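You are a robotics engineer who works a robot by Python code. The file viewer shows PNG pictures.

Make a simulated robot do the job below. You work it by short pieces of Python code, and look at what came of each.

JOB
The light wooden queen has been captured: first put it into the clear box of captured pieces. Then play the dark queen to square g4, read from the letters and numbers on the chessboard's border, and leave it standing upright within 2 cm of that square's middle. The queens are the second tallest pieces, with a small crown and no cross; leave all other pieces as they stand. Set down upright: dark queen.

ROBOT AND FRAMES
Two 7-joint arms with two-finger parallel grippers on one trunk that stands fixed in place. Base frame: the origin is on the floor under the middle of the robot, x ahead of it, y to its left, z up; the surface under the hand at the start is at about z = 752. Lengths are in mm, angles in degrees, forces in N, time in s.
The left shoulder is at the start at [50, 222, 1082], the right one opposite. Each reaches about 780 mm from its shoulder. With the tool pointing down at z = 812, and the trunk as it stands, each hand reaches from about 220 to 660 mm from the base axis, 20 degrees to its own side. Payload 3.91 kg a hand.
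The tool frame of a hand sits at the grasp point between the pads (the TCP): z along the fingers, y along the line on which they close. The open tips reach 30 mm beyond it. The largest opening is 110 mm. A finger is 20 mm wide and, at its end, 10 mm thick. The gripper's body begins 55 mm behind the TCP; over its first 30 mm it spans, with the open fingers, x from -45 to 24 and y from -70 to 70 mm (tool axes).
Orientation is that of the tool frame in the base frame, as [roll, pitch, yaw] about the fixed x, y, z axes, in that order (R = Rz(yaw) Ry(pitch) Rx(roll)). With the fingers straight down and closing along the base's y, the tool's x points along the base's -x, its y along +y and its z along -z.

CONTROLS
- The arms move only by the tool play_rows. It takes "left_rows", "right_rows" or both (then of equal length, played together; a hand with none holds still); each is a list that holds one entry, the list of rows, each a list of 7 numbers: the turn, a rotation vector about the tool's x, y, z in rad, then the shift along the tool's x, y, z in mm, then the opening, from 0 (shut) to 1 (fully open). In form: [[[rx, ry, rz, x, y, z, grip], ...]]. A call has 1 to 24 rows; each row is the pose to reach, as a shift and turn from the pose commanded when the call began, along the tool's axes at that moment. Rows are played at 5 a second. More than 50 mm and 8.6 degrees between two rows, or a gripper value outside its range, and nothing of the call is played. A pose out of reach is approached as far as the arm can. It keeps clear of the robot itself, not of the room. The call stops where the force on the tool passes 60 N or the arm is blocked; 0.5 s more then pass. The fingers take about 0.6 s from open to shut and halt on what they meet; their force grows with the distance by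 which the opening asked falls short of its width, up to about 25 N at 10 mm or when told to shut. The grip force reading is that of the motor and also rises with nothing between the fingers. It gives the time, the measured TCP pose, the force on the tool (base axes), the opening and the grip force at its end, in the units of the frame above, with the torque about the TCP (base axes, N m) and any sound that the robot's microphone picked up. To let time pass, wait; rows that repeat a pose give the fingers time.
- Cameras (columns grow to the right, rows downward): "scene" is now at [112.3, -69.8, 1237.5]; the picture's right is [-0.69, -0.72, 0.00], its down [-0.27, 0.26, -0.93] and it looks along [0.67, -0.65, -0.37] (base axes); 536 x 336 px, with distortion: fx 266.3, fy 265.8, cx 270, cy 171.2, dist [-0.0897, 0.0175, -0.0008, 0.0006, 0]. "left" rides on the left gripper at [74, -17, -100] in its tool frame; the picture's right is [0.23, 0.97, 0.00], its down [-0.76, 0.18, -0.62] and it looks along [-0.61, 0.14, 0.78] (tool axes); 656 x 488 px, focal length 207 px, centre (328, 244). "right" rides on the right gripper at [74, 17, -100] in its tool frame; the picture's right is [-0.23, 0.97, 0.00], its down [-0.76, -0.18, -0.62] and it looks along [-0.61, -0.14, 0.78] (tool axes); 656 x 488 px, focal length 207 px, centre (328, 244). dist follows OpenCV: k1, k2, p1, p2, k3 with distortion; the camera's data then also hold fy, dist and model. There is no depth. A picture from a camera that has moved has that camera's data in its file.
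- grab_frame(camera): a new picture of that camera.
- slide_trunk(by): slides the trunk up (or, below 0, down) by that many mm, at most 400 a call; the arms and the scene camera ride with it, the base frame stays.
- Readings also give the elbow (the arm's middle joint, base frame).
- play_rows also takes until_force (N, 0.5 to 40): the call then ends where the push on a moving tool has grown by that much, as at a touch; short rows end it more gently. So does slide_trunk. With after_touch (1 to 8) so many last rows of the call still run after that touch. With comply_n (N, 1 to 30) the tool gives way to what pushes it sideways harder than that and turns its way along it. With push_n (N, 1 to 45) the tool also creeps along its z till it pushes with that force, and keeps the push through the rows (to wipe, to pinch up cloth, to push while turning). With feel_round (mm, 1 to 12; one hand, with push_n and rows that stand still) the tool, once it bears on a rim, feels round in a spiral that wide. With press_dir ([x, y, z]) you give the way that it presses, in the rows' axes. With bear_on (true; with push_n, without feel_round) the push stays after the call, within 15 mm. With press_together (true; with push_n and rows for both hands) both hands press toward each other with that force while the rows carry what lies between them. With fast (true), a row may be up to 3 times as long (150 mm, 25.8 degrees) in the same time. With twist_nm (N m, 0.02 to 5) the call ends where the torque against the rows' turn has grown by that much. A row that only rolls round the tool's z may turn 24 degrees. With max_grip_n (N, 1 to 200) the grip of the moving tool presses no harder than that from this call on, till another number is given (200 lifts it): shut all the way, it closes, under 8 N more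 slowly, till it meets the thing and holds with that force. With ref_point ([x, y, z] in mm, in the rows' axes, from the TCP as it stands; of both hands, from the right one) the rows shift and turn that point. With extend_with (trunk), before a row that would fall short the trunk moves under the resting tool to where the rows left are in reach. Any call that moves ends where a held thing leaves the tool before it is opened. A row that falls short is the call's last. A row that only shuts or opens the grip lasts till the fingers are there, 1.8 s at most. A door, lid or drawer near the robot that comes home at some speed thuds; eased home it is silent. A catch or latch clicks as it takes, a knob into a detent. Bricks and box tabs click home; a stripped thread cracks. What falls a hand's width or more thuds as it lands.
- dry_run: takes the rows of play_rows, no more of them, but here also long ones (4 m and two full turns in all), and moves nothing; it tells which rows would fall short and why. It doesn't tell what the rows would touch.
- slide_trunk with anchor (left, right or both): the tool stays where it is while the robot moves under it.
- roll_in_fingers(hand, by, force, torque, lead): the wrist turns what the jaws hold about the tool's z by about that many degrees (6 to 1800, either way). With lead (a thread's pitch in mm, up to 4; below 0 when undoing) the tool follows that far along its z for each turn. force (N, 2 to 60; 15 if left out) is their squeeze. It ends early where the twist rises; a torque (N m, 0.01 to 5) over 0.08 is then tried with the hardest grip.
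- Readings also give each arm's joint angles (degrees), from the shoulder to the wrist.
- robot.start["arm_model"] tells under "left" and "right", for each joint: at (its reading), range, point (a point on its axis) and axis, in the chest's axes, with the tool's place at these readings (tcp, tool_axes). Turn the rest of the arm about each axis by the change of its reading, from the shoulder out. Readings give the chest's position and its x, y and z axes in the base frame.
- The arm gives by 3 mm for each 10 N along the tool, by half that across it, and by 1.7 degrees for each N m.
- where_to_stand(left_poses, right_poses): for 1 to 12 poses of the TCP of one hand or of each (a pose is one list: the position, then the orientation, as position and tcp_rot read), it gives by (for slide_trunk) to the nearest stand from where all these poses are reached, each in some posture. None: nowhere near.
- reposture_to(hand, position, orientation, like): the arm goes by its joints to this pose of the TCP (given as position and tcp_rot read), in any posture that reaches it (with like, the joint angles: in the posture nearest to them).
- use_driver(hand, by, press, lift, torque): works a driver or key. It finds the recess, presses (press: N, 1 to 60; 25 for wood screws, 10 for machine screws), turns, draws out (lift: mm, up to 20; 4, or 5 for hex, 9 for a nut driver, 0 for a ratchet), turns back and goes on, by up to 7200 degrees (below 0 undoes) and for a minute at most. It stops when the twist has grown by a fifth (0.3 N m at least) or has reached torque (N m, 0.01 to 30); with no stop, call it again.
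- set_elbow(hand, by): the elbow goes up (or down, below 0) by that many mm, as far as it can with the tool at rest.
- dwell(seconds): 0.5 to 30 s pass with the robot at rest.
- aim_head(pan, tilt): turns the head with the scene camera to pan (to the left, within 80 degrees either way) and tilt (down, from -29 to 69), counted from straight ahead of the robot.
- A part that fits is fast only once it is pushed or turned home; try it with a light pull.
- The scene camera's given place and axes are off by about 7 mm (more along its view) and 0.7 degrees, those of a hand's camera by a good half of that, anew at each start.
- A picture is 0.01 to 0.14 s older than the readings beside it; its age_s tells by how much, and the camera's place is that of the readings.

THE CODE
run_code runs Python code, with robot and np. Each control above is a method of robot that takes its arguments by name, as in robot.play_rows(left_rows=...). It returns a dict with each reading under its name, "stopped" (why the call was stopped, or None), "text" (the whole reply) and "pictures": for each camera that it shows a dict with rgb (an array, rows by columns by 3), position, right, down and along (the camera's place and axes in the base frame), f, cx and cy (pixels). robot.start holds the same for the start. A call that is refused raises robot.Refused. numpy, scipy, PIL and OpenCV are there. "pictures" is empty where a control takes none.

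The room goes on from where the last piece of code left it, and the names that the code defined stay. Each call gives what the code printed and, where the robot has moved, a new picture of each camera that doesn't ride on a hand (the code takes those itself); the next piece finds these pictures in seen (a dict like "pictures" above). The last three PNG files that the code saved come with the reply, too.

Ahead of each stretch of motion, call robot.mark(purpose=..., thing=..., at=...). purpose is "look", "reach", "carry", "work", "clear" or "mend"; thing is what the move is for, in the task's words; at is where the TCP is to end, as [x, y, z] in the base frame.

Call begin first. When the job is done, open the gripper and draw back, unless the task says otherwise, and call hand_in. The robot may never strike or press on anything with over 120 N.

Request:
begin()

```text
The code runs in /workdir/runs/start0.
t: 0.0
left_position: [401.6, -52.1, 1187.5]
left_tcp_rot: [-180.0, -0.1, -179.9]
left_force: [-0.1, -0.4, 0.1]
left_ft_torque: [0.04, -0.01, -0.03]
left_grip_width: 110.3
left_gripper_force: 0.1
left_joint angles: [123.2, -3.5, -77.4, 57.3, -65.3, 114.9, -109.9]
left_elbow: [293.5, 184.3, 1245.7]
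right_position: [357.9, -419.7, 1192.6]
right_tcp_rot: [-179.8, 0.0, -179.9]
right_force: [-0.5, -0.4, 1.2]
right_ft_torque: [0.01, 0.0, 0.02]
right_grip_width: 109.8
right_gripper_force: 0.0
right_joint angles: [123.8, -13.4, 74.9, 80.3, 58.2, 115.2, 101.1]
right_elbow: [290.9, -172.8, 1251.9]
trunk travel left (down, up): [-324.0, 158.0]
chest position: [-0.2, -0.6, 1081.4]
chest axes: [[1.0, 0.0, 0.0], [0.0, 1.0, 0.0], [0.0, 0.0, 1.0]]
head pan, tilt: [-44.0, 21.8]
at 0 s; pictures: scene
```

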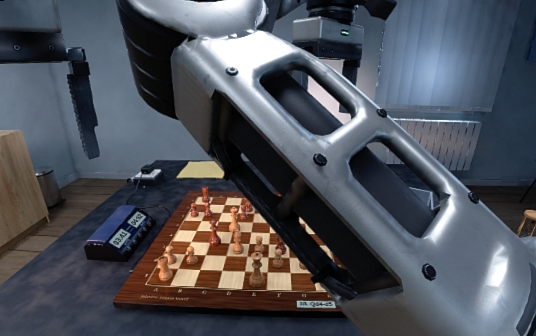

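```python
from PIL import Image
import cv2
print({k:v for k,v in robot.start.items() if k not in('pictures','text')})
P={}
for c in ['scene','left','right']:
    r=robot.grab_frame(camera=c)
    p=r['pictures'][c]; P[c]=p
    print(c,{k:v for k,v in p.items() if k!='rgb'})
    im=Image.fromarray(p['rgb']); im.resize((im.width*2,im.height*2),Image.LANCZOS).save(c+'.png')
```

```text
{'stopped': None, 't': 0.0, 'left_position': [401.6, -52.1, 1187.5], 'left_tcp_rot': [-180.0, -0.1, -179.9], 'left_force': [-0.1, -0.4, 0.1], 'left_ft_torque': [0.04, -0.01, -0.03], 'left_grip_width': 110.3, 'left_gripper_force': 0.1, 'left_joint angles': [123.2, -3.5, -77.4, 57.3, -65.3, 114.9, -109.9], 'left_elbow': [293.5, 184.3, 1245.7], 'right_position': [357.9, -419.7, 1192.6], 'right_tcp_rot': [-179.8, 0.0, -179.9], 'right_force': [-0.5, -0.4, 1.2], 'right_ft_torque': [0.01, 0.0, 0.02], 'right_grip_width': 109.8, 'right_gripper_force': 0.0, 'right_joint angles': [123.8, -13.4, 74.9, 80.3, 58.2, 115.2, 101.1], 'right_elbow': [290.9, -172.8, 1251.9], 'trunk travel left (down, up)': [-324.0, 158.0], 'chest position': [-0.2, -0.6, 1081.4], 'chest axes': [[1.0, 0.0, 0.0], [0.0, 1.0, 0.0], [0.0, 0.0, 1.0]], 'head pan, tilt': [-44.0, 21.8], 'arm_model': {'left': {'at': [123.19, -3.51, -77.39, 57.26, -65.33, 114.9, -109.85], 'range': [[-66.0, 170.0], [-23.0, 147.0], [-147.0, 147.0], [2.0, 144.0], [-164.0, 164.0], [-115.0, 115.0], [-172.0, 172.0]], 'point': [[50.0, 157.8, 0.0], [50.0, 222.2, 0.0], [124.6, 216.8, 48.8], [295.2, 184.5, 165.6], [339.6, 115.5, 212.0], [400.1, -51.5, 294.6], [400.1, -51.5, 239.6]], 'axis': [[0.0, -1.0, 0.0], [-0.5475, 0.0, 0.8368], [-0.8353, 0.0612, -0.5464], [0.5231, -0.2178, -0.824], [-0.3092, 0.8524, -0.4216], [0.9401, 0.341, 0.0], [-0.0002, 0.0006, 1.0]], 'slides':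 [False, False, False, False, False, False, False], 'tcp': [400.2, -51.6, 104.6], 'tool_axes': [[-1.0, -0.0014, -0.0002], [-0.0014, 1.0, -0.0006], [0.0002, -0.0006, -1.0]]}, 'right': {'at': [123.85, -13.35, 74.91, 80.25, 58.21, 115.16, 101.15], 'range': [[-66.0, 170.0], [-23.0, 147.0], [-147.0, 147.0], [2.0, 144.0], [-164.0, 164.0], [-115.0, 115.0], [-172.0, 172.0]], 'point': [[50.0, -157.8, 0.0], [50.0, -222.2, 0.0], [122.1, -201.6, 48.4], [291.3, -172.3, 168.1], [323.3, -246.3, 217.0], [357.9, -419.9, 300.7], [357.9, -420.1, 245.7]], 'axis': [[0.0, -1.0, 0.0], [0.557, 0.0, -0.8305], [0.8081, 0.231, 0.5419], [0.5877, -0.2533, -0.7684], [0.1764, -0.8867, 0.4273], [0.9808, 0.1952, 0.0001], [0.0006, -0.0022, -1.0]], 'slides': [False, False, False, False, False, False, False], 'tcp': [358.0, -420.4, 110.7], 'tool_axes': [[-1.0, -0.0019, -0.0006], [-0.0019, 1.0, -0.0022], [0.0006, -0.0022, -1.0]]}}}
scene {'position': array([ 112.3,  -69.8, 1237.5]), 'right': array([-0.6948, -0.7192,  0.    ]), 'down': array([-0.267 ,  0.2579, -0.9285]), 'along': array([ 0.6678, -0.6451, -0.3713]), 'f': 266.3, 'cx': 270.0, 'cy': 171.2, 'fy': 265.8, 'dist': array([-0.0897,  0.0175, -0.0008,  0.0006,  0.    ]), 'model': 'radial', 'age_s': 0.042}
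left {'position': array([ 326.2,  -70.2, 1286.7]), 'right': array([-2.287e-01,  9.735e-01, -1.000e-04]), 'down': array([0.7621, 0.1792, 0.6222]), 'along': array([ 0.6057,  0.1422, -0.7829]), 'f': 206.6, 'cx': 328.0, 'cy': 244.0, 'age_s': 0.022}
right {'position': array([ 283.1, -402.8, 1292.9]), 'right': array([ 0.2242,  0.9746, -0.0026]), 'down': array([ 0.7627, -0.1738,  0.623 ]), 'along': array([ 0.6067, -0.1417, -0.7822]), 'f': 206.6, 'cx': 328.0, 'cy': 244.0, 'age_s': 0.052}
at 0 s; pictures: scene.png, left.png, right.png
```

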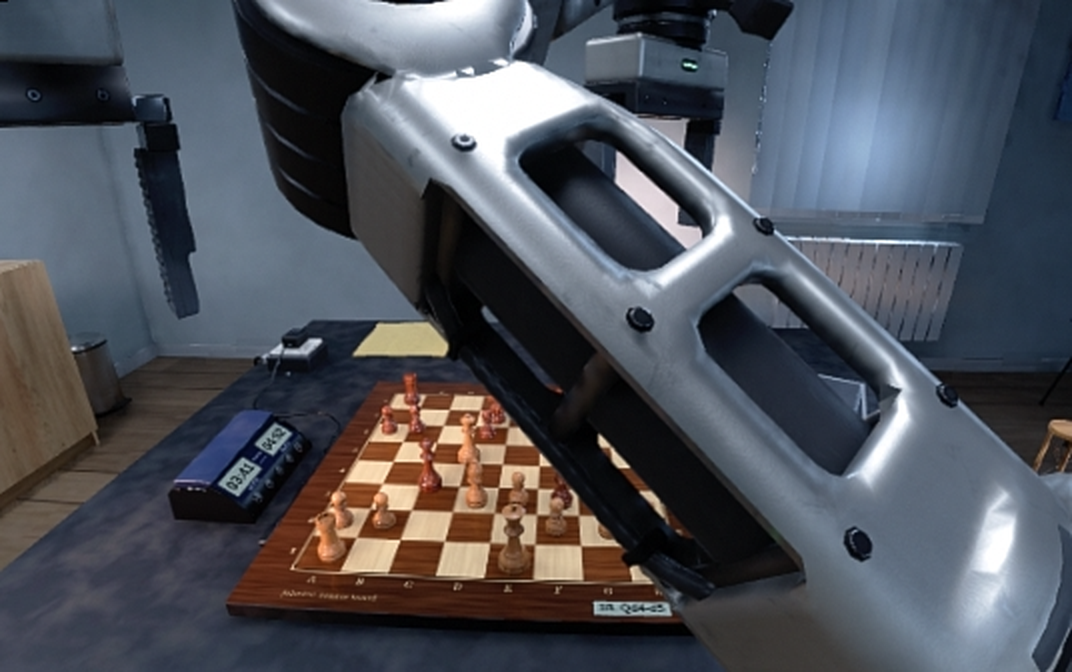

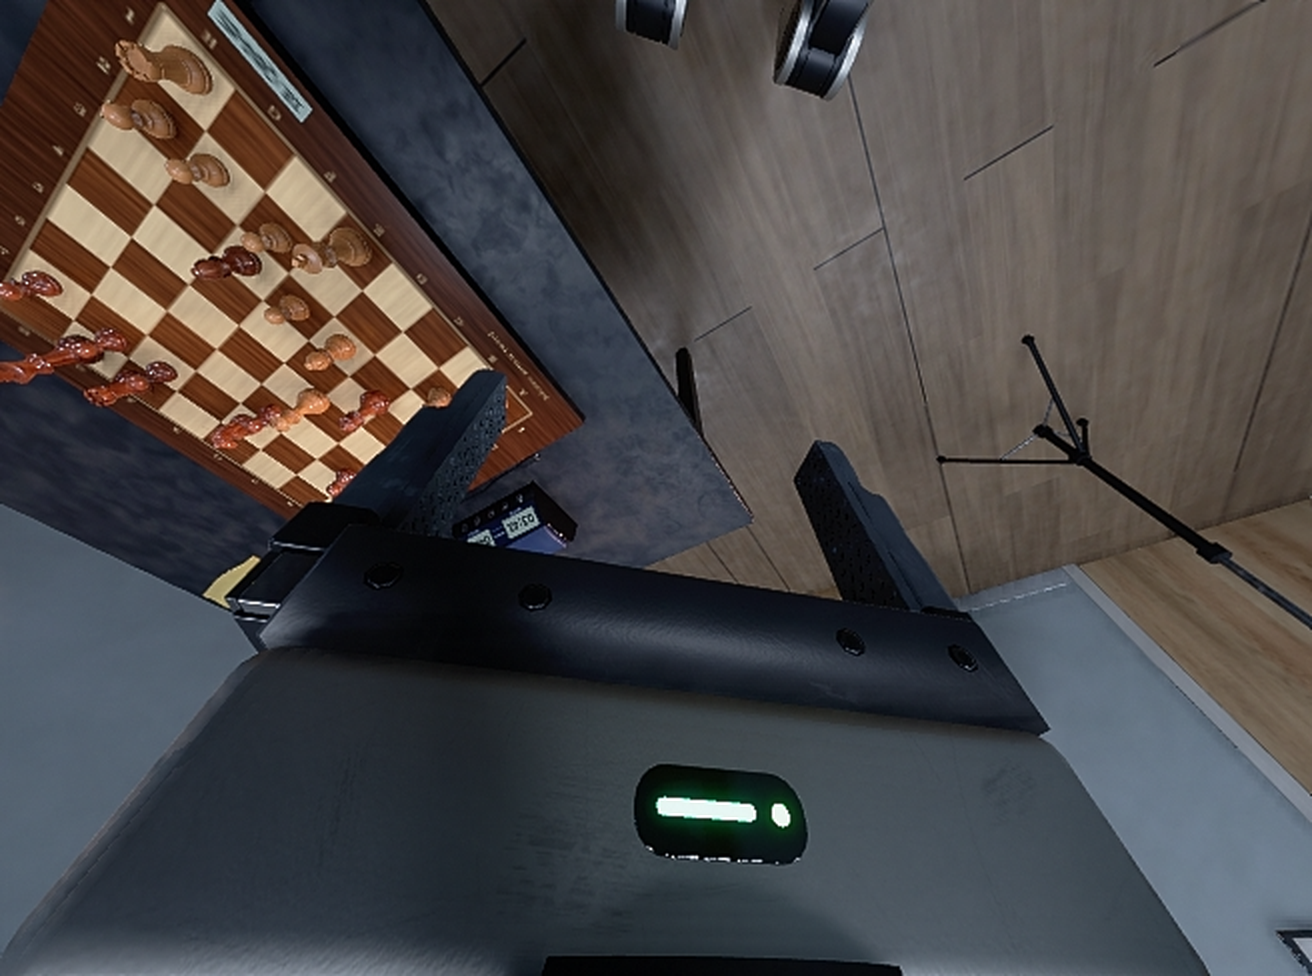

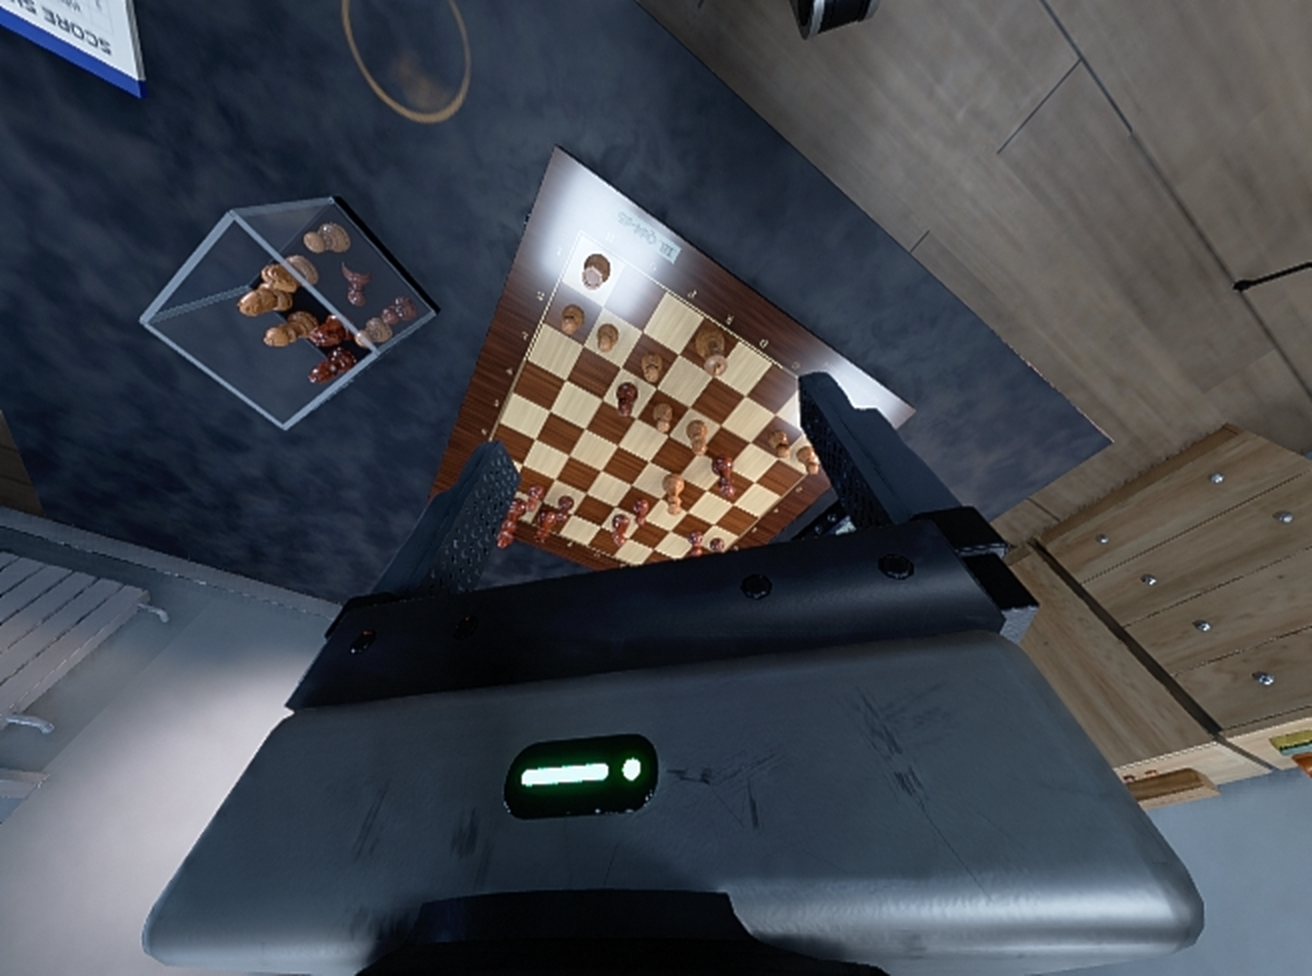

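```python
def grab(c,n=6):
    ps=[robot.grab_frame(camera=c)['pictures'][c] for i in range(n)]
    p=dict(ps[-1]); p['rgb']=np.mean([q['rgb'].astype(float) for q in ps],0).round().astype(np.uint8); return p
def crop(p,box,s,name,rot=False,gamma=1.0,ticks=True):
    from PIL import ImageDraw
    a=(255*(p['rgb']/255.)**gamma).astype(np.uint8)
    im=Image.fromarray(a).crop(box); im=im.resize((im.width*s,im.height*s),Image.BICUBIC)
    if ticks and not rot:
        d=ImageDraw.Draw(im)
        for u in range((box[0]//10+1)*10,box[2],10):
            x=(u-box[0]+.5)*s; d.line([(x,0),(x,6)],fill='lime'); 
            if u%20==0:d.text((x-8,7),str(u),fill='lime')
        for v in range((box[1]//10+1)*10,box[3],10):
            y=(v-box[1]+.5)*s; d.line([(0,y),(6,y)],fill='lime'); 
            if v%20==0:d.text((8,y-5),str(v),fill='lime')
    if rot: im=im.rotate(180)
    im.save(name)
for c in P: P[c]=grab(c)
crop(P['scene'],(105,175,345,320),6,'scene.png',gamma=.8)
crop(P['left'],(0,0,300,270),5,'left.png',gamma=.8)
crop(P['right'],(205,65,465,295),5,'right.png',gamma=.8)
```

```text
at 0 s; pictures: scene.png, left.png, right.png
```

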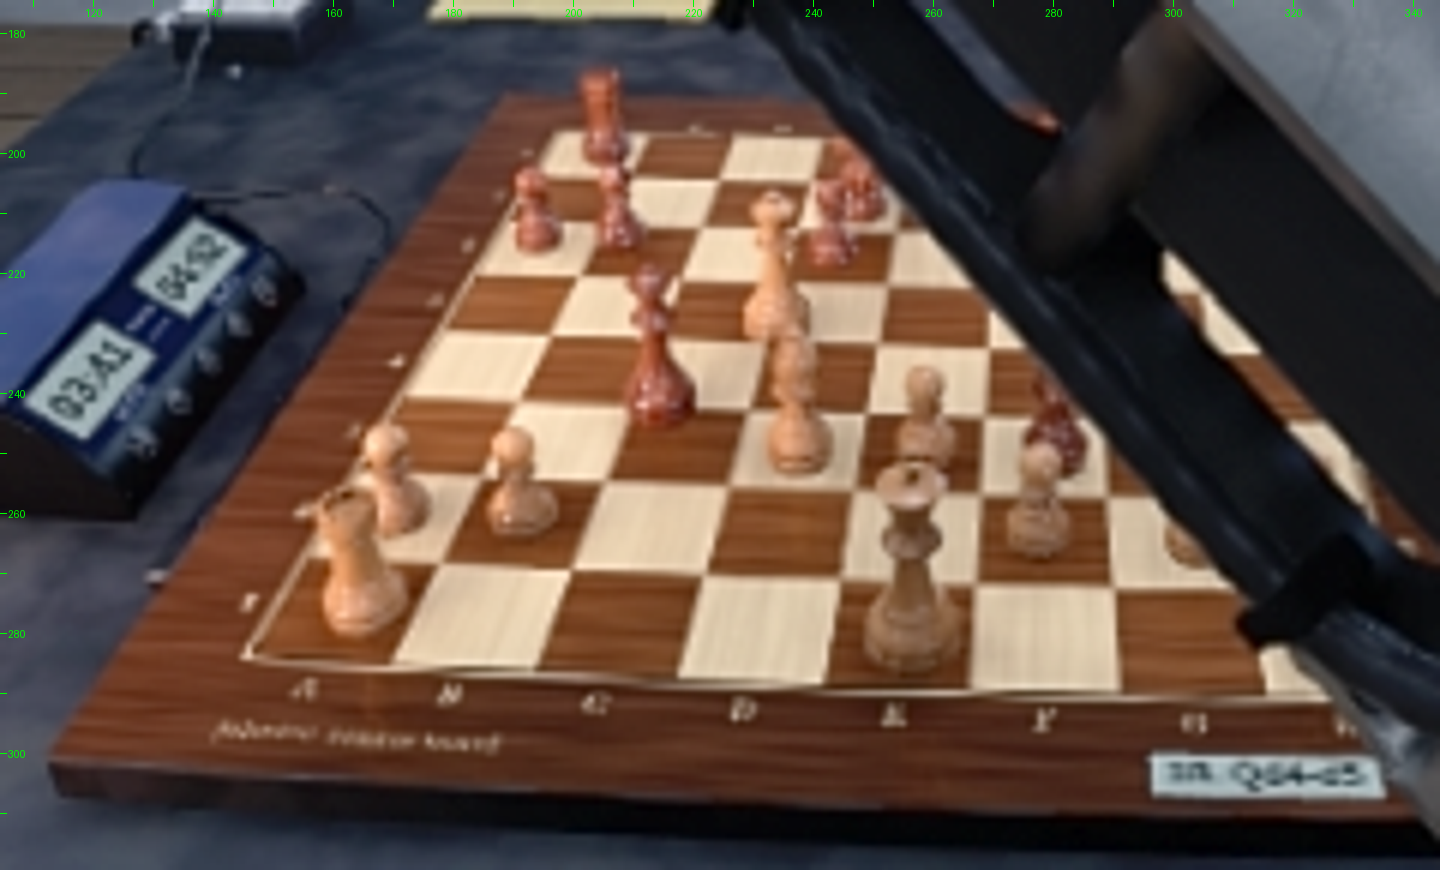

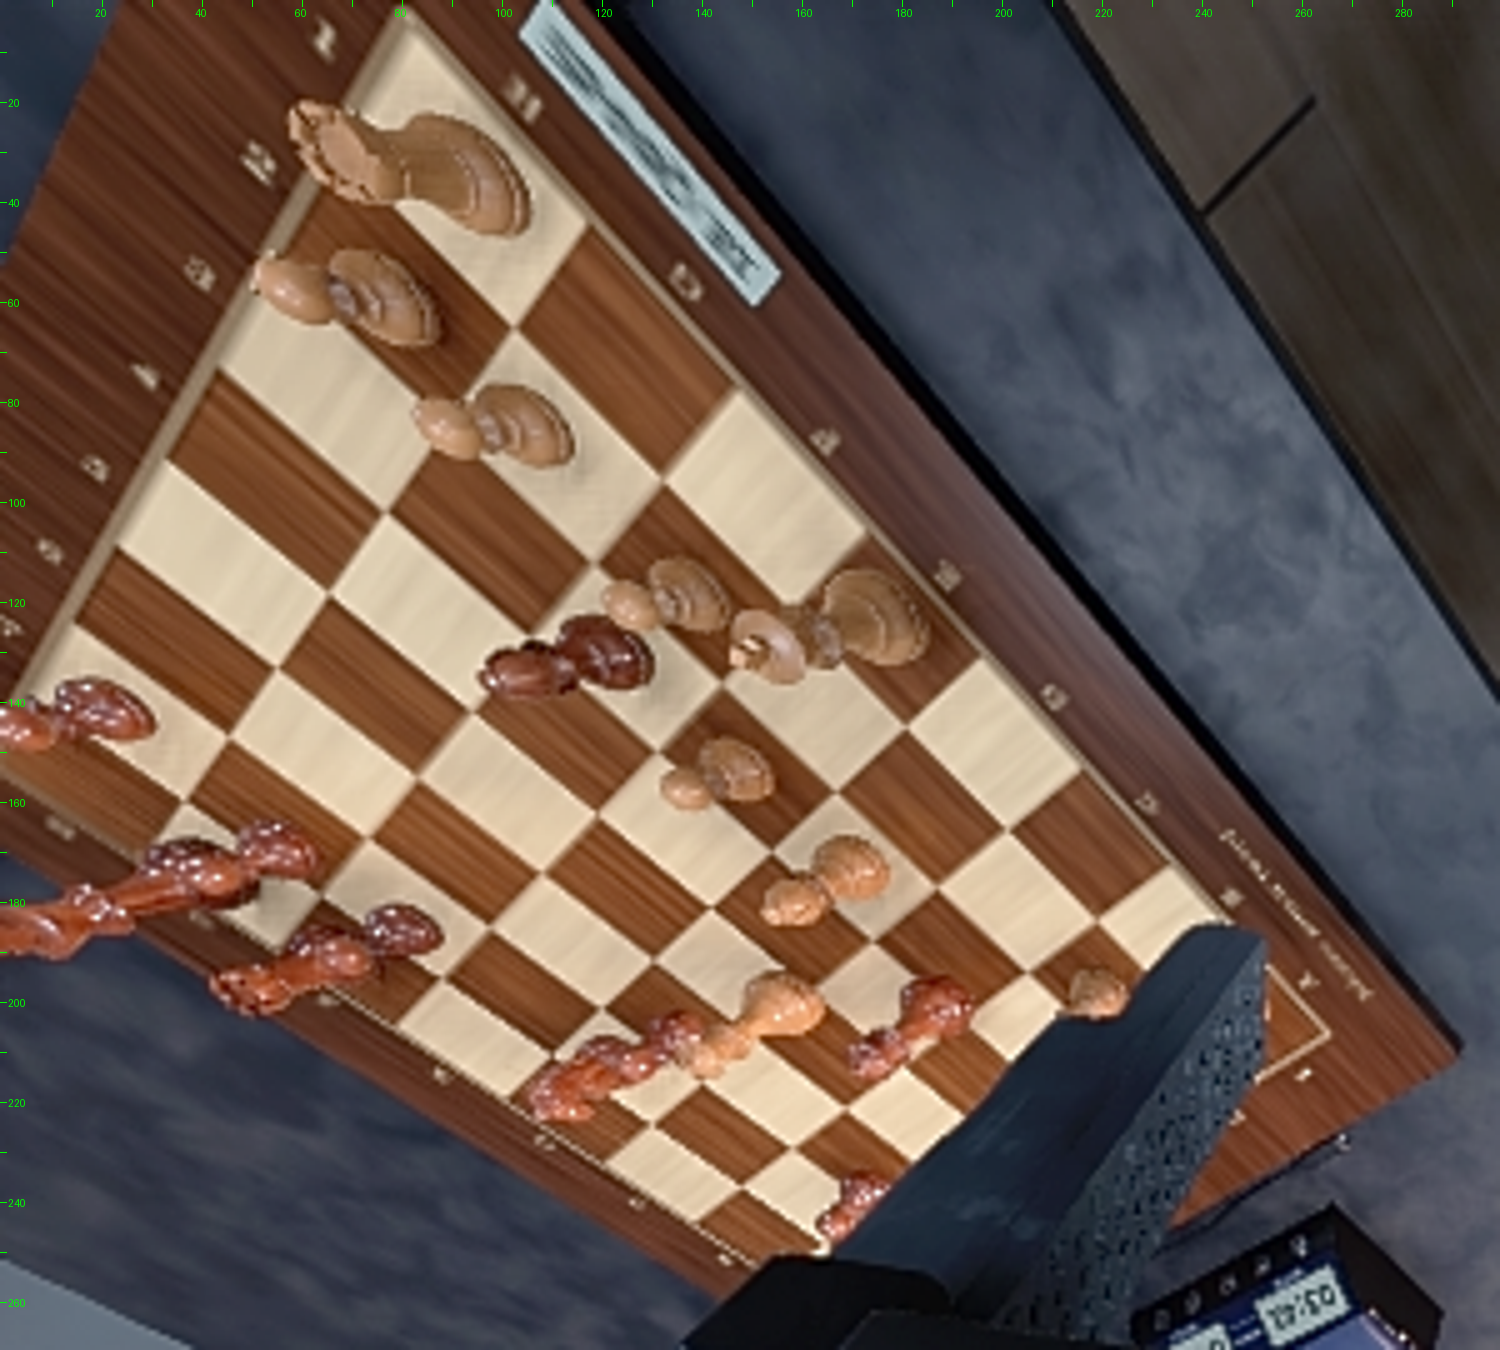

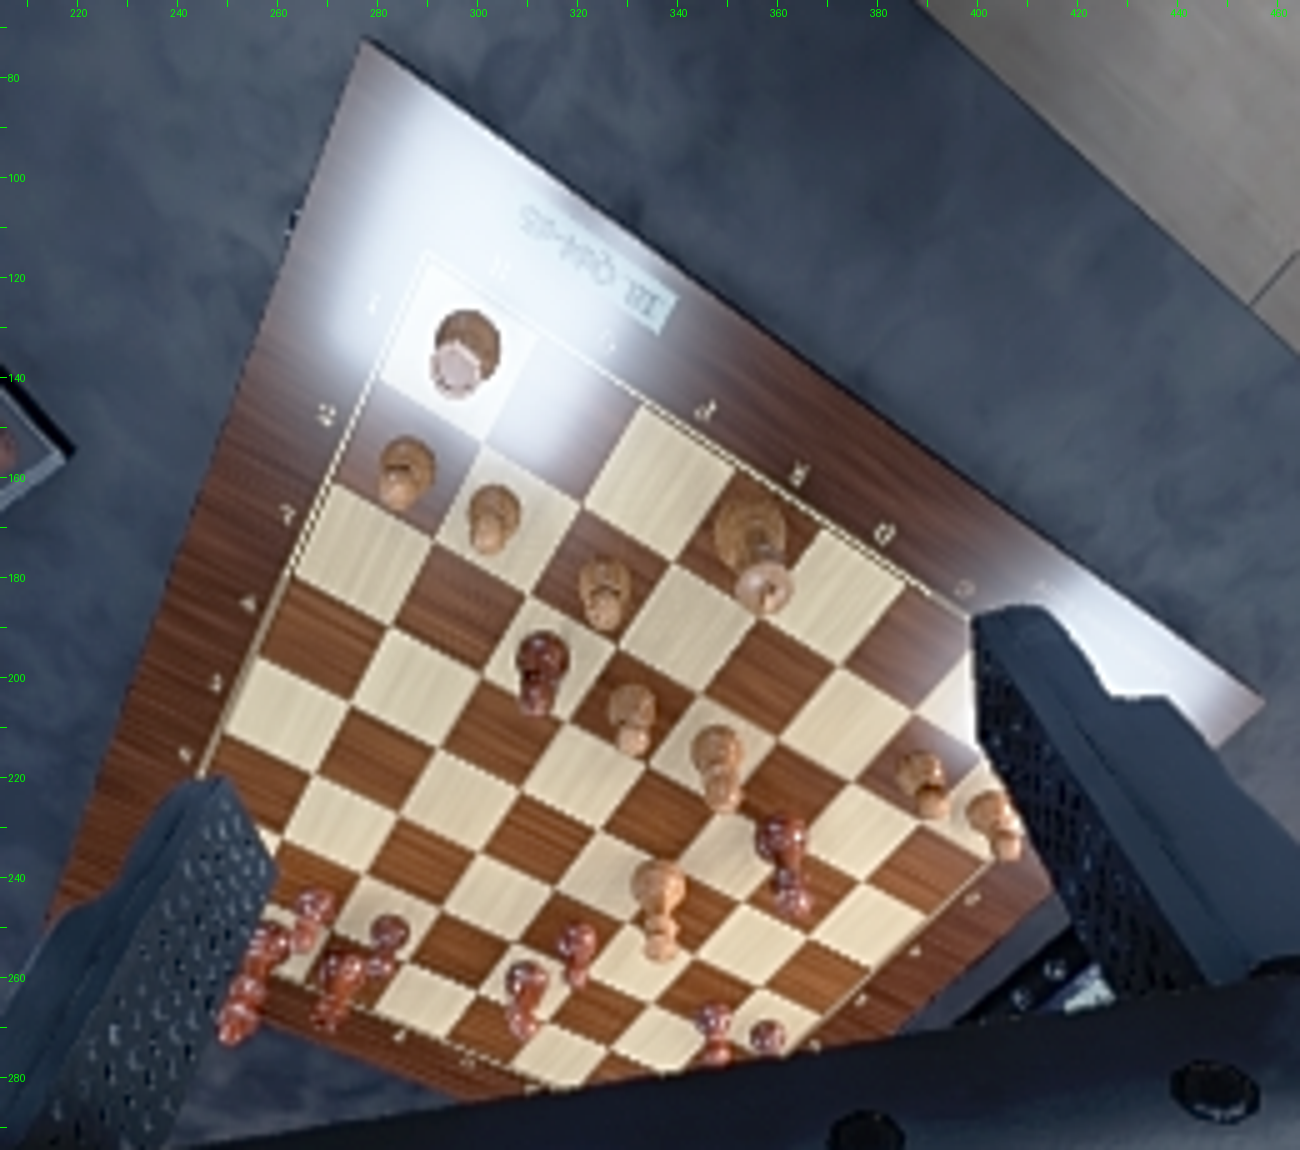

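```python
from scipy.spatial.transform import Rotation as Rot
from scipy.optimize import least_squares
def camR(p):
    R=np.array([p['right'],p['down'],p['along']],float); U,_,V=np.linalg.svd(R); return U@V
def K(p): return np.array([[p['f'],0,p['cx']],[0,p.get('fy',p['f']),p['cy']],[0,0,1.]])
def D(p): return np.array(p.get('dist',np.zeros(5)),float)
def proj(p,X):
    X=np.atleast_2d(np.array(X,float)); Xc=(X-p['position'])@camR(p).T
    return cv2.projectPoints(Xc,np.zeros(3),np.zeros(3),K(p),D(p))[0][:,0]
def ray(p,uv):
    n=cv2.undistortPoints(np.array(uv,float).reshape(-1,1,2),K(p),D(p))[:,0]
    d=np.c_[n,np.ones(len(n))]@camR(p); return d/np.linalg.norm(d,axis=1)[:,None]
def onz(p,uv,z):
    d=ray(p,uv); return p['position']+d*((z-p['position'][2])/d[:,2])[:,None]
def tri(obs):
    A=np.zeros((3,3));b=np.zeros(3)
    for p,uv in obs:
        d=ray(p,uv)[0]; M=np.eye(3)-np.outer(d,d); A+=M; b+=M@p['position']
    X=np.linalg.solve(A,b); return X,[np.round(proj(p,X)[0]-uv,1) for p,uv in obs]
man={'scene':({(1,1):(441,565),(2,1):(572,571),(3,1):(706,575),(4,1):(841,581),(6,1):(1114,590),(2,2):(608,480),(3,2):(729,484),(6,2):(1109,496),(1,5):(580,277),(2,7):(720,181)},(105,175),6),
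'right':({(7,1):(485,443),(6,1):(583,506),(4,1):(758,616),(2,1):(913,712),(7,2):(433,540),(7,3):(389,627),(7,5):(316,772),(4,4):(599,829)},(205,65),5),
'left':({(7,1):(514,327),(6,1):(662,481),(4,1):(906,728),(2,1):(1097,919),(7,3):(386,512),(7,6):(229,736),(4,4):(711,908)},(0,0),5)}
for c,(d,o,s) in man.items():
    for k,v in d.items(): print(c,k,onz(P[c],np.array(v)/s+o-.5,770).round(0))
def B(b,ij,h=0):
    ij=np.atleast_2d(np.array(ij,float))-4; c,s=np.cos(b[3]),np.sin(b[3])
    return np.c_[b[0]+b[4]*(c*ij[:,0]-s*ij[:,1]),b[1]+b[4]*(s*ij[:,0]+c*ij[:,1]),np.full(len(ij),b[2]+h)]
def res(b):
    return np.concatenate([(proj(P[c],B(b,list(d)))-(np.array(list(d.values()))/s+o-.5)).ravel() for c,(d,o,s) in man.items()])
r=least_squares(res,[500,-450,770,-2.3,50]); b0=r.x; print(b0,np.degrees(b0[3]),r.fun.round(1))
```

```text
scene (1, 1) [[ 640. -260.  770.]]
scene (2, 1) [[ 600. -299.  770.]]
scene (3, 1) [[ 560. -339.  770.]]
scene (4, 1) [[ 520. -377.  770.]]
scene (6, 1) [[ 439. -453.  770.]]
scene (2, 2) [[ 640. -341.  770.]]
scene (3, 2) [[ 601. -379.  770.]]
scene (6, 2) [[ 479. -495.  770.]]
scene (1, 5) [[ 797. -420.  770.]]
scene (2, 7) [[ 833. -538.  770.]]
right (7, 1) [[ 403. -497.  770.]]
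right (6, 1) [[ 442. -458.  770.]]
right (4, 1) [[ 519. -382.  770.]]
right (2, 1) [[ 595. -304.  770.]]
right (7, 2) [[ 442. -537.  770.]]
right (7, 3) [[ 481. -575.  770.]]
right (7, 5) [[ 557. -650.  770.]]
right (4, 4) [[ 634. -497.  770.]]
left (7, 1) [[ 402. -491.  770.]]
left (6, 1) [[ 442. -453.  770.]]
left (4, 1) [[ 519. -375.  770.]]
left (2, 1) [[ 595. -297.  770.]]
left (7, 3) [[ 480. -567.  770.]]
left (7, 6) [[ 595. -682.  770.]]
left (4, 4) [[ 634. -490.  770.]]
[ 639.76376982 -497.59058311  764.67101362   -2.36093408   55.4084905 ] -135.27155860063854 [ 1.   1.1  0.8  0.9  0.4  0.9  0.1  0.5 -0.5 -0.3  0.   1.6  0.3  1.5
 -0.6  0.6  0.1  1.4 -0.3  1.   0.6  0.   0.6 -0.1  0.9  0.4  0.7  0.9
  0.9 -0.1  0.6 -0.2 -0.3  0.4  0.2  0.7 -0.4  0.8 -0.2  0.3 -0.5  0.5
 -0.6  1.1 -1.1  0.4 -1.9  0.3 -1.   0.5]
at 0 s; pictures: none, as the robot has not moved
```

```python
from scipy.ndimage import map_coordinates
def corners(p,b,H=None,win=3):
    g=cv2.cvtColor(p['rgb'],cv2.COLOR_RGB2GRAY).astype(np.float32); out={}
    pr=(lambda ij:proj(p,B(b,ij))) if H is None else H
    for i in range(1,8):
        for j in range(1,8):
            uv=pr([(i,j)])[0]
            if not(6<uv[0]<g.shape[1]-6 and 6<uv[1]<g.shape[0]-6): continue
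            q=cv2.cornerSubPix(g,np.float32([[uv]]),(win,win),(-1,-1),(3,40,.001))[0,0]
            if np.linalg.norm(q-uv)>3: continue
            vals=[]
            for sx,sy in[(1,1),(-1,-1),(1,-1),(-1,1)]:
                pts=pr([(i+sx*a,j+sy*c) for a in(.15,.28) for c in(.15,.28)])+q-uv
                vals.append(map_coordinates(g,pts[:,::-1].T,order=1))
            dk,lt=(np.r_[vals[0],vals[1]],np.r_[vals[2],vals[3]]) if (i+j)%2==0 else (np.r_[vals[2],vals[3]],np.r_[vals[0],vals[1]])
            if lt.min()-dk.max()>55 and np.ptp(lt)<45 and np.ptp(dk)<45: out[(i,j)]=q
    return out
C={c:corners(P[c],b0) for c in P}; print({c:len(C[c]) for c in C})
def adj(p,x):
    q=dict(p); R=camR(p); Rn=Rot.from_rotvec(x[3:]).as_matrix().T@R
    q['position']=p['position']+x[:3]@R; q['right'],q['down'],q['along']=Rn; return q
names=list(P)
def res(x):
    o=[]
    for k,c in enumerate(names):
        xx=x[5+6*k:11+6*k]; f=1 if c=='scene' else .55
        o+= [((proj(adj(P[c],xx),B(x[:5],list(C[c])))-np.array(list(C[c].values())))/.25).ravel(), xx[:3]/(4.5*f), xx[3:]/np.radians(.45*f)]
    return np.concatenate(o)
r=least_squares(res,np.r_[b0,np.zeros(18)],x_scale='jac'); b=r.x[:5]; print(b,np.degrees(b[3]),np.sqrt(np.mean(r.fun**2)))
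print(np.sqrt(np.diag(np.linalg.inv(r.jac.T@r.jac)))[:5])
OFF={c:r.x[5+6*k:11+6*k] for k,c in enumerate(names)}
A={c:adj(P[c],OFF[c]) for c in P}
for c in OFF: print(c,OFF[c][:3].round(1),np.degrees(OFF[c][3:]).round(2))
def rect(p,b,name,s=100):
    ii,jj=np.meshgrid(np.arange(-1,9,1/s),np.arange(9,-1,-1/s))
    uv=proj(p,B(b,np.c_[ii.ravel(),jj.ravel()])).reshape(*ii.shape,2).astype(np.float32)
    Image.fromarray(cv2.remap(p['rgb'],uv[...,0],uv[...,1],cv2.INTER_CUBIC)).save(name)
rect(A['right'],b,'r1.png');rect(A['left'],b,'r2.png')
crop(P['right'],(60,85,230,225),7,'r3.png',gamma=.8)
```

```text
{'scene': 11, 'left': 23, 'right': 22}
[ 643.05592094 -499.77776889  761.72324307   -2.35627844   55.77676406] -135.0048100248862 0.46817870292120656
[4.39733304e+00 3.87469438e+00 5.82875633e+00 2.86185964e-03
 5.91691298e-01]
scene [1.6 4.3 7.7] [ 0.03 -0.38 -0.66]
left [1.3 0.9 0.2] [-0.1  -0.19 -0.14]
right [-0.2 -0.  -2.1] [-0.26 -0.06  0.15]
at 0 s; pictures: r1.png, r2.png, r3.png
```

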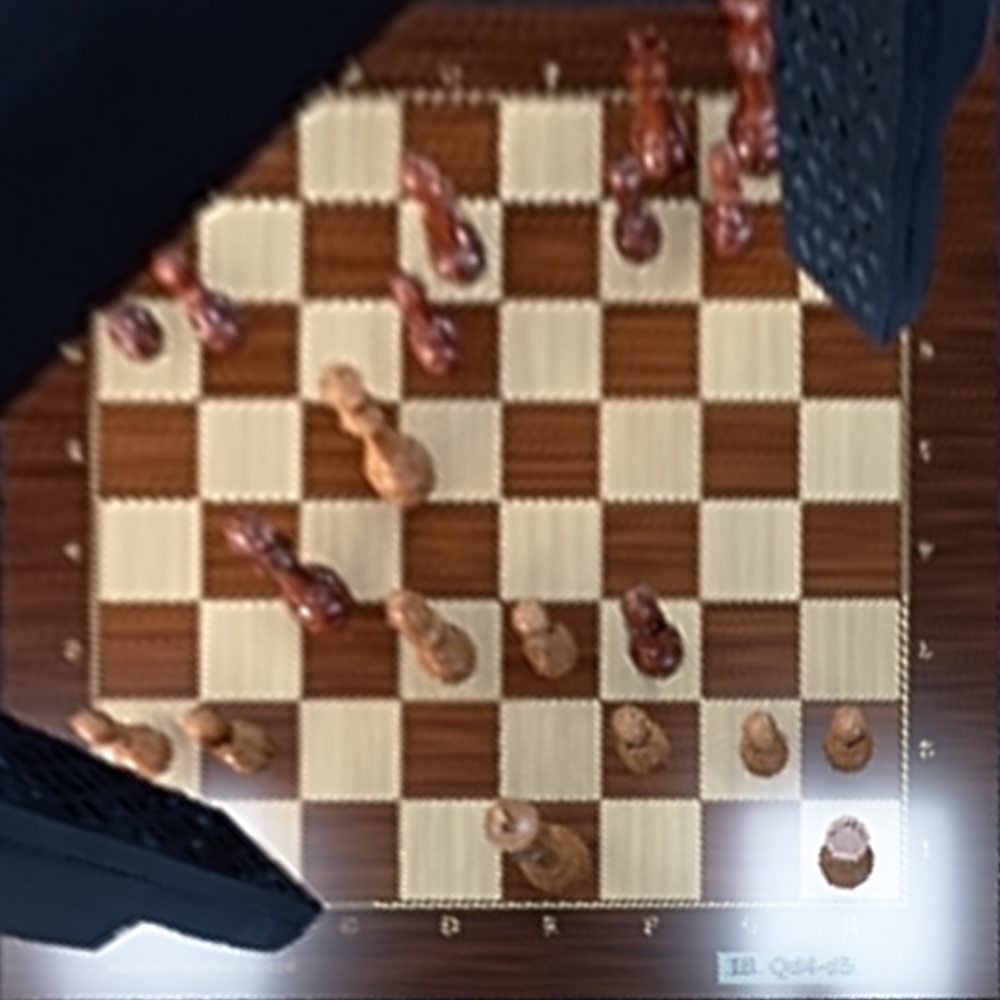

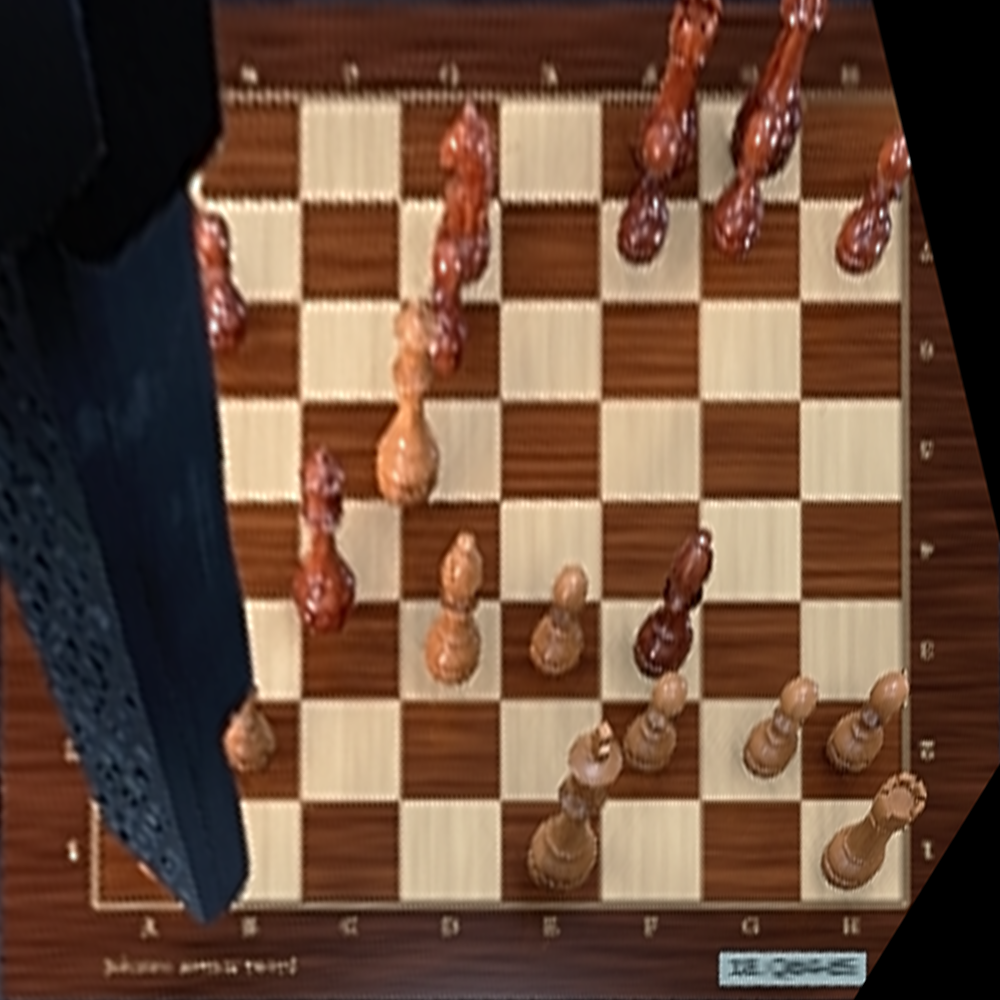

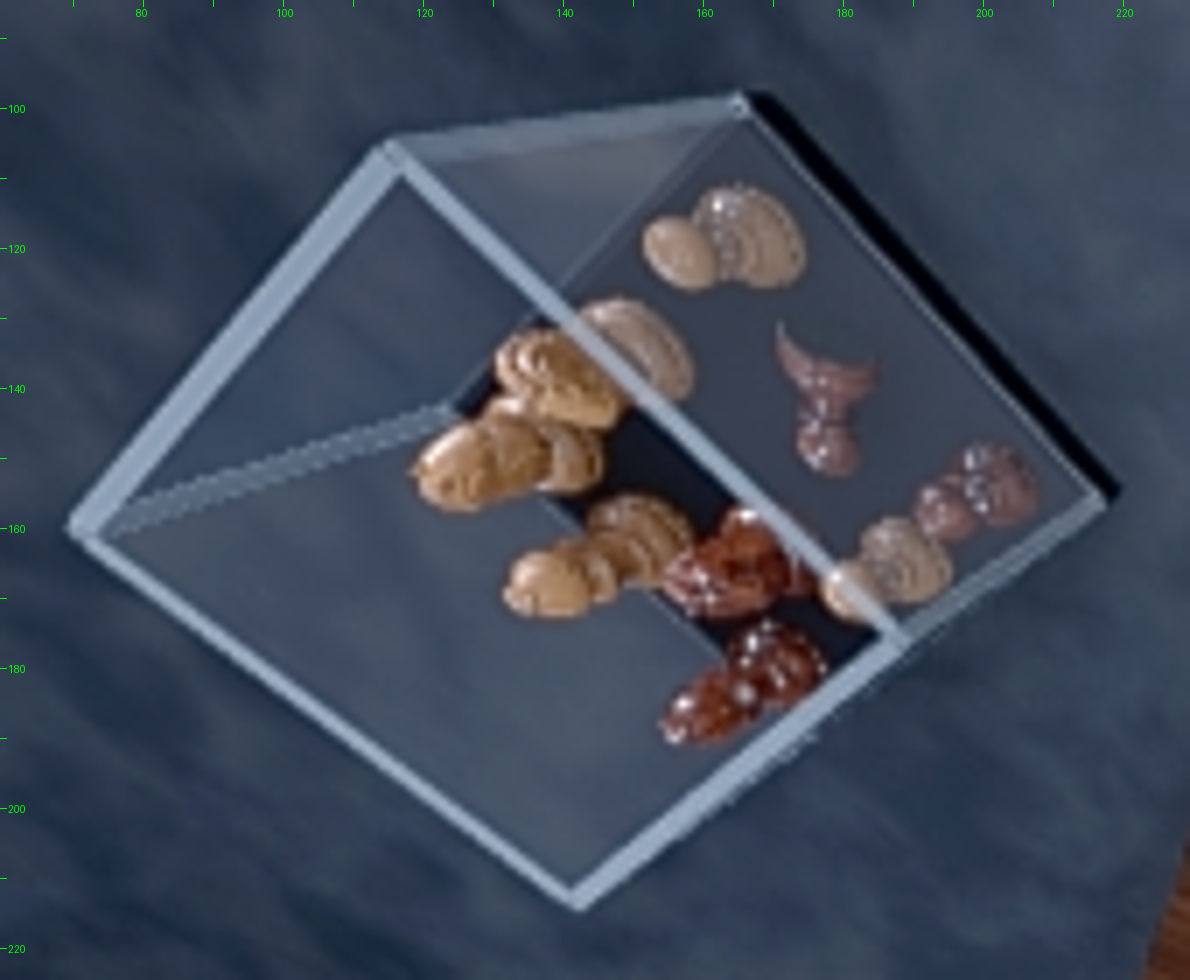

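```python
def cp(xy,o,s): return np.array(xy,float)/s+o-.5
S=lambda xy:(A['scene'],cp(xy,(105,175),6)); L=lambda xy:(A['left'],cp(xy,(0,0),5)); Rr=lambda xy:(A['right'],cp(xy,(205,65),5))
print('LQ top',tri([S((772,200)),L((700,1063)),Rr((661,950))]))
print('DQ top',tri([S((650,270)),L((862,1063)),Rr((794,905))]))
print('K top',tri([S((912,465)),L((742,655)),Rr((767,602))]))
print('LB top',tri([S((795,332)),L((772,908)),Rr((724,805))]))
for n,ij in dict(LQ=(3.05,4.24),DQ=(2.22,2.96),g4=(6.5,3.5)).items(): print(n,B(b,ij))
o=(60,85)
for z in(745,752):
    Bt=onz(A['right'],cp([(765,92),(1120,490)],o,7),z); print('bot',z,Bt.round(0),np.linalg.norm(Bt[0]-Bt[1]))
for z in(830,840,850,860,870):
    T=onz(A['right'],cp([(388,140),(910,645),(580,912),(67,528)],o,7),z); print(z,T[:,:2].round(0).tolist(),np.linalg.norm(T-np.roll(T,1,0),axis=1).round(0))
print('board corner',onz(A['scene'],cp((50,760),(105,175),6),b[2]),[onz(A['scene'],cp((57,797),(105,175),6),b[2]-h).round(0) for h in(15,20,25)])
crop(P['scene'],(200,198,270,262),16,'s1.png',gamma=.8)
crop(P['scene'],(390,170,460,230),12,'s2.png',gamma=.8)
```

```text
LQ top (array([ 686.75203621, -470.49607064,  836.73826805]), [array([0. , 0.6]), array([-0.7, -0.1]), array([0.3, 0.5])])
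DQ top (array([ 666.71833156, -389.03528879,  839.96334026]), [array([0.4, 0.6]), array([-0.4,  0.3]), array([0.4, 0.3])])
K top (array([ 477.65484869, -381.28787208,  851.23534113]), [array([ 0. , -0.8]), array([1.1, 0. ]), array([-0.3, -0.3])])
LB top (array([ 596.33732005, -417.20217235,  830.09280457]), [array([0.3, 0.4]), array([-0.3,  0.3]), array([0.3, 0.1])])
LQ [[ 689.99202404 -471.77921816  761.72324307]]
DQ [[ 672.25095274 -388.55905821  761.72324307]]
g4 [[ 524.72891501 -578.64809172  761.72324307]]
bot 745 [[ 236. -749.  745.]
 [ 366. -706.  745.]] 137.8705691194406
bot 752 [[ 236. -744.  752.]
 [ 365. -702.  752.]] 136.1143870226433
830 [[229.0, -801.0], [381.0, -752.0], [442.0, -936.0], [289.0, -985.0]] [193. 160. 193. 160.]
840 [[230.0, -792.0], [379.0, -745.0], [438.0, -924.0], [289.0, -972.0]] [189. 157. 189. 157.]
850 [[231.0, -784.0], [377.0, -737.0], [435.0, -913.0], [289.0, -959.0]] [185. 153. 185. 153.]
860 [[232.0, -775.0], [375.0, -730.0], [432.0, -901.0], [289.0, -947.0]] [181. 150. 181. 150.]
870 [[233.0, -767.0], [373.0, -722.0], [428.0, -890.0], [289.0, -934.0]] [177. 146. 177. 147.]
board corner [[ 640.53216964 -107.02819092  761.72324307]] [array([[ 638., -105.,  747.]]), array([[ 643., -105.,  742.]]), array([[ 648., -106.,  737.]])]
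at 0 s; pictures: s1.png, s2.png
```

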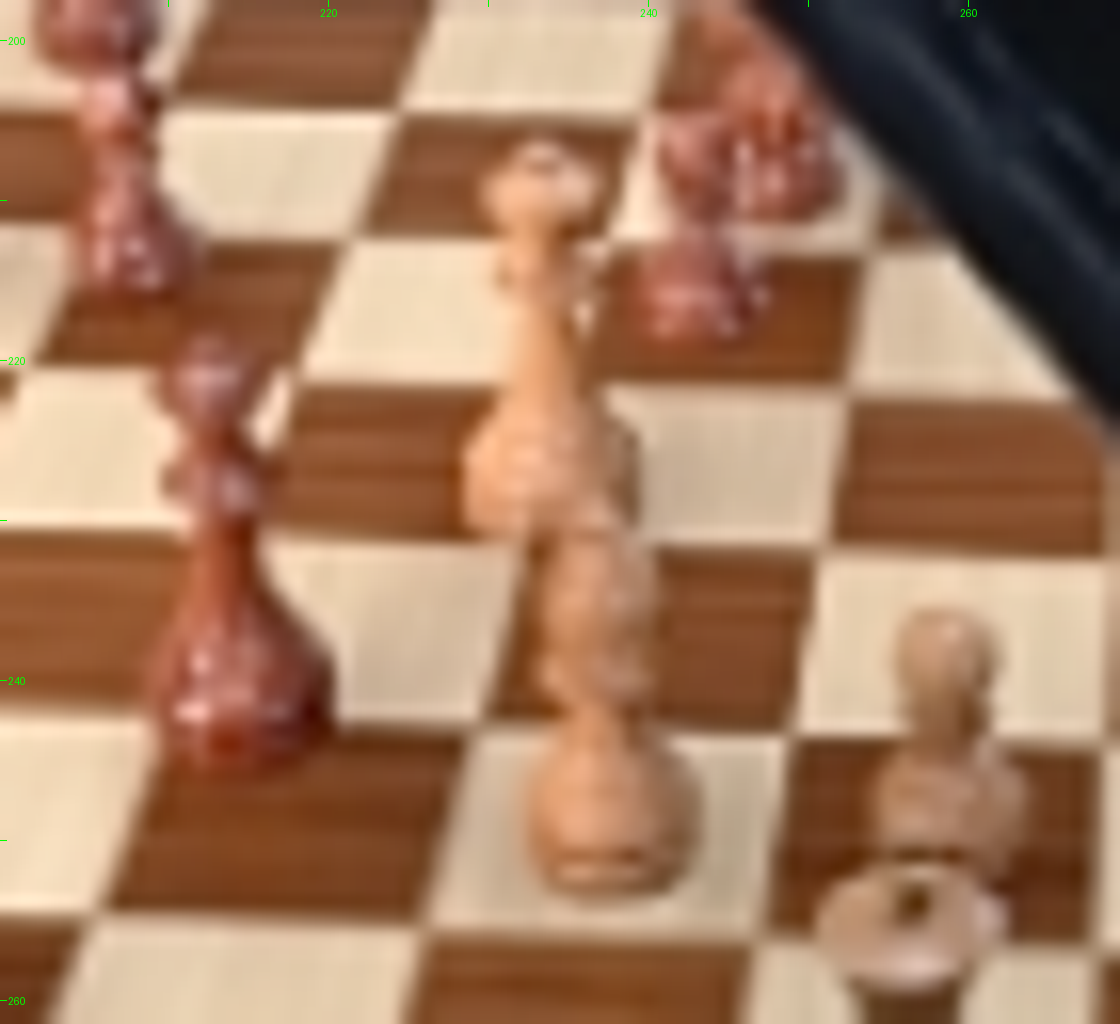

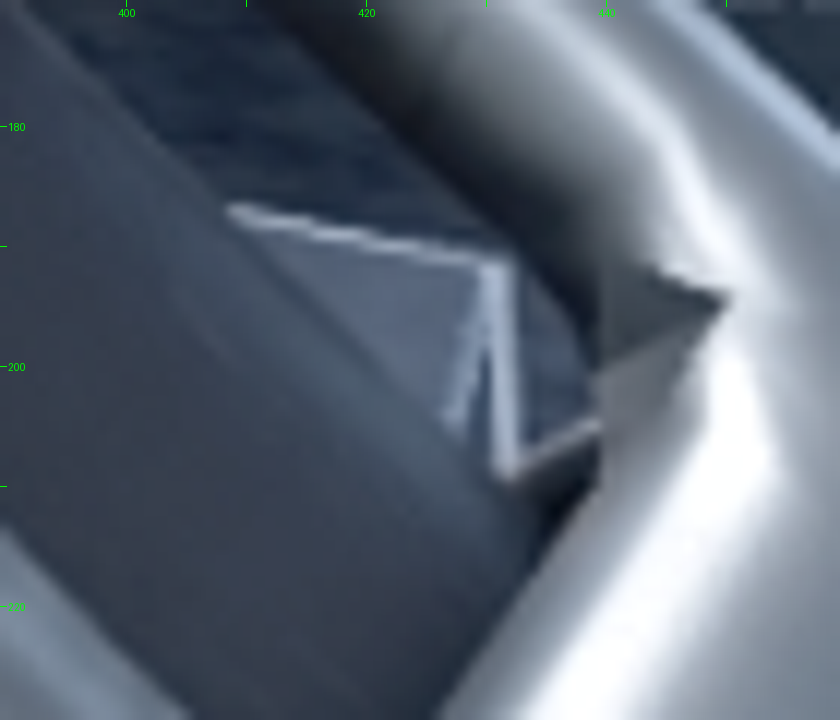

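```python
def res2(x): return np.r_[res(x),(x[2]-769)/2.5]
r=least_squares(res2,r.x,x_scale='jac'); b=r.x[:5]; print(b)
OFF={c:r.x[5+6*k:11+6*k] for k,c in enumerate(names)}; A={c:adj(P[c],OFF[c]) for c in P}
LQ=tri([S((772,200)),L((700,1063)),Rr((661,950))])[0]; DQ=tri([S((650,270)),L((862,1063)),Rr((794,905))])[0]; print(LQ,DQ,B(b,(6.5,3.5)))
X=tri([(A['scene'],np.array([432,191.3])),(A['right'],cp((67,528),o,7))]); print('box corner',X)
for z in (X[0][2],890,900):
    T=onz(A['right'],cp([(388,140),(910,645),(580,912),(67,528)],o,7),z); print(z,T[:,:2].round(0).tolist(),np.linalg.norm(T-np.roll(T,1,0),axis=1).round(0))
print(onz(A['right'],cp([(742,93),(1108,500),(445,408)],o,7),757).round(0))
print(onz(A['right'],cp([(755,235),(640,350),(555,445),(645,540),(775,560),(780,660),(908,560),(998,482),(825,400)],o,7),762).round(0))
SH=np.array([50,-222.2])
def toolR(az,th):
    a,t=np.radians(az),np.radians(th); e=np.array([np.cos(a),np.sin(a),0]); u=np.array([0,0,1.])
    z=e*np.sin(t)-u*np.cos(t); x=e*np.cos(t)+u*np.sin(t); return np.c_[x,np.cross(z,x),z]
def azof(p): return np.degrees(np.arctan2(p[1]-SH[1],p[0]-SH[0]))
def meas(r): return np.array(r['right_position'],float),Rot.from_euler('xyz',r['right_tcp_rot'],degrees=True).as_matrix()
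cur=meas(robot.start)
def rows(poses,c=None):
    p0,R0=c or cur
    return [[[*map(float,Rot.from_matrix(R0.T@R).as_rotvec()),*map(float,R0.T@(p-p0)),float(g)] for p,R,g in poses]]
def steps(poses):
    q=[cur]+[(p,R) for p,R,g in poses]
    return [(round(np.linalg.norm(q[i+1][0]-q[i][0])),round(np.degrees(Rot.from_matrix(q[i][1].T@q[i+1][1]).magnitude()),1)) for i in range(len(poses))]
def ease(n,k=3):
    v=np.minimum(1,np.minimum(np.arange(1,n+1),np.arange(n,0,-1))/k); return np.cumsum(v)/v.sum()
az=azof(LQ); Rg=toolR(az,36); g=np.r_[LQ[:2],831]-15*Rg[:,2]; pre=g-70*Rg[:,2]+[0,0,10]; print(az,g,pre)
poses=[(cur[0]+(pre-cur[0])*s,toolR(-180+(az+180)*s,36*s),1-.5*s) for s in ease(24,3)]
print(steps(poses))
print(robot.dry_run(right_rows=rows(poses))['text'])
print(robot.dry_run(right_rows=rows(poses[1::2]+[(g,Rg,.5)]))['text'])
```

```text
[ 639.17795492 -496.53114446  767.86362609   -2.35641041   55.1862769 ]
[ 682.53248882 -467.6638198   841.95103403] [ 662.75433979 -387.0590856   845.09983002] [[ 522.09333418 -574.5510465   767.86362609]]
box corner (array([ 286.76970043, -904.07453462,  893.86489774]), [array([-0.7,  0.1]), array([-1.5, -0.6])])
893.8648977363962 [[236.0, -744.0], [368.0, -702.0], [420.0, -860.0], [288.0, -902.0]] [166. 138. 166. 138.]
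890 [[236.0, -748.0], [368.0, -705.0], [421.0, -865.0], [288.0, -907.0]] [168. 139. 168. 140.]
900 [[237.0, -739.0], [366.0, -698.0], [418.0, -853.0], [288.0, -895.0]] [164. 136. 164. 136.]
[[ 235. -746.  757.]
 [ 367. -703.  757.]
 [ 288. -908.  757.]]
[[ 268. -765.  762.]
 [ 288. -825.  762.]
 [ 307. -876.  762.]
 [ 341. -869.  762.]
 [ 357. -829.  762.]
 [ 390. -853.  762.]
 [ 368. -782.  762.]
 [ 352. -734.  762.]
 [ 315. -776.  762.]]
-21.209497818323634 [ 674.31292475 -464.47409338  843.13525492] [ 635.9549591  -449.5887034   909.76644452]
[(6, np.float64(2.4)), (12, np.float64(4.9)), (18, np.float64(7.4)), (18, np.float64(7.4)), (18, np.float64(7.4)), (18, np.float64(7.4)), (18, np.float64(7.4)), (18, np.float64(7.4)), (18, np.float64(7.4)), (18, np.float64(7.4)), (18, np.float64(7.4)), (18, np.float64(7.4)), (18, np.float64(7.4)), (18, np.float64(7.4)), (18, np.float64(7.4)), (18, np.float64(7.4)), (18, np.float64(7.4)), (18, np.float64(7.4)), (18, np.float64(7.4)), (18, np.float64(7.4)), (18, np.float64(7.4)), (18, np.float64(7.4)), (12, np.float64(4.9)), (6, np.float64(2.5))]
every row is in reach
every row is in reach
at 0 s; pictures: scene
```

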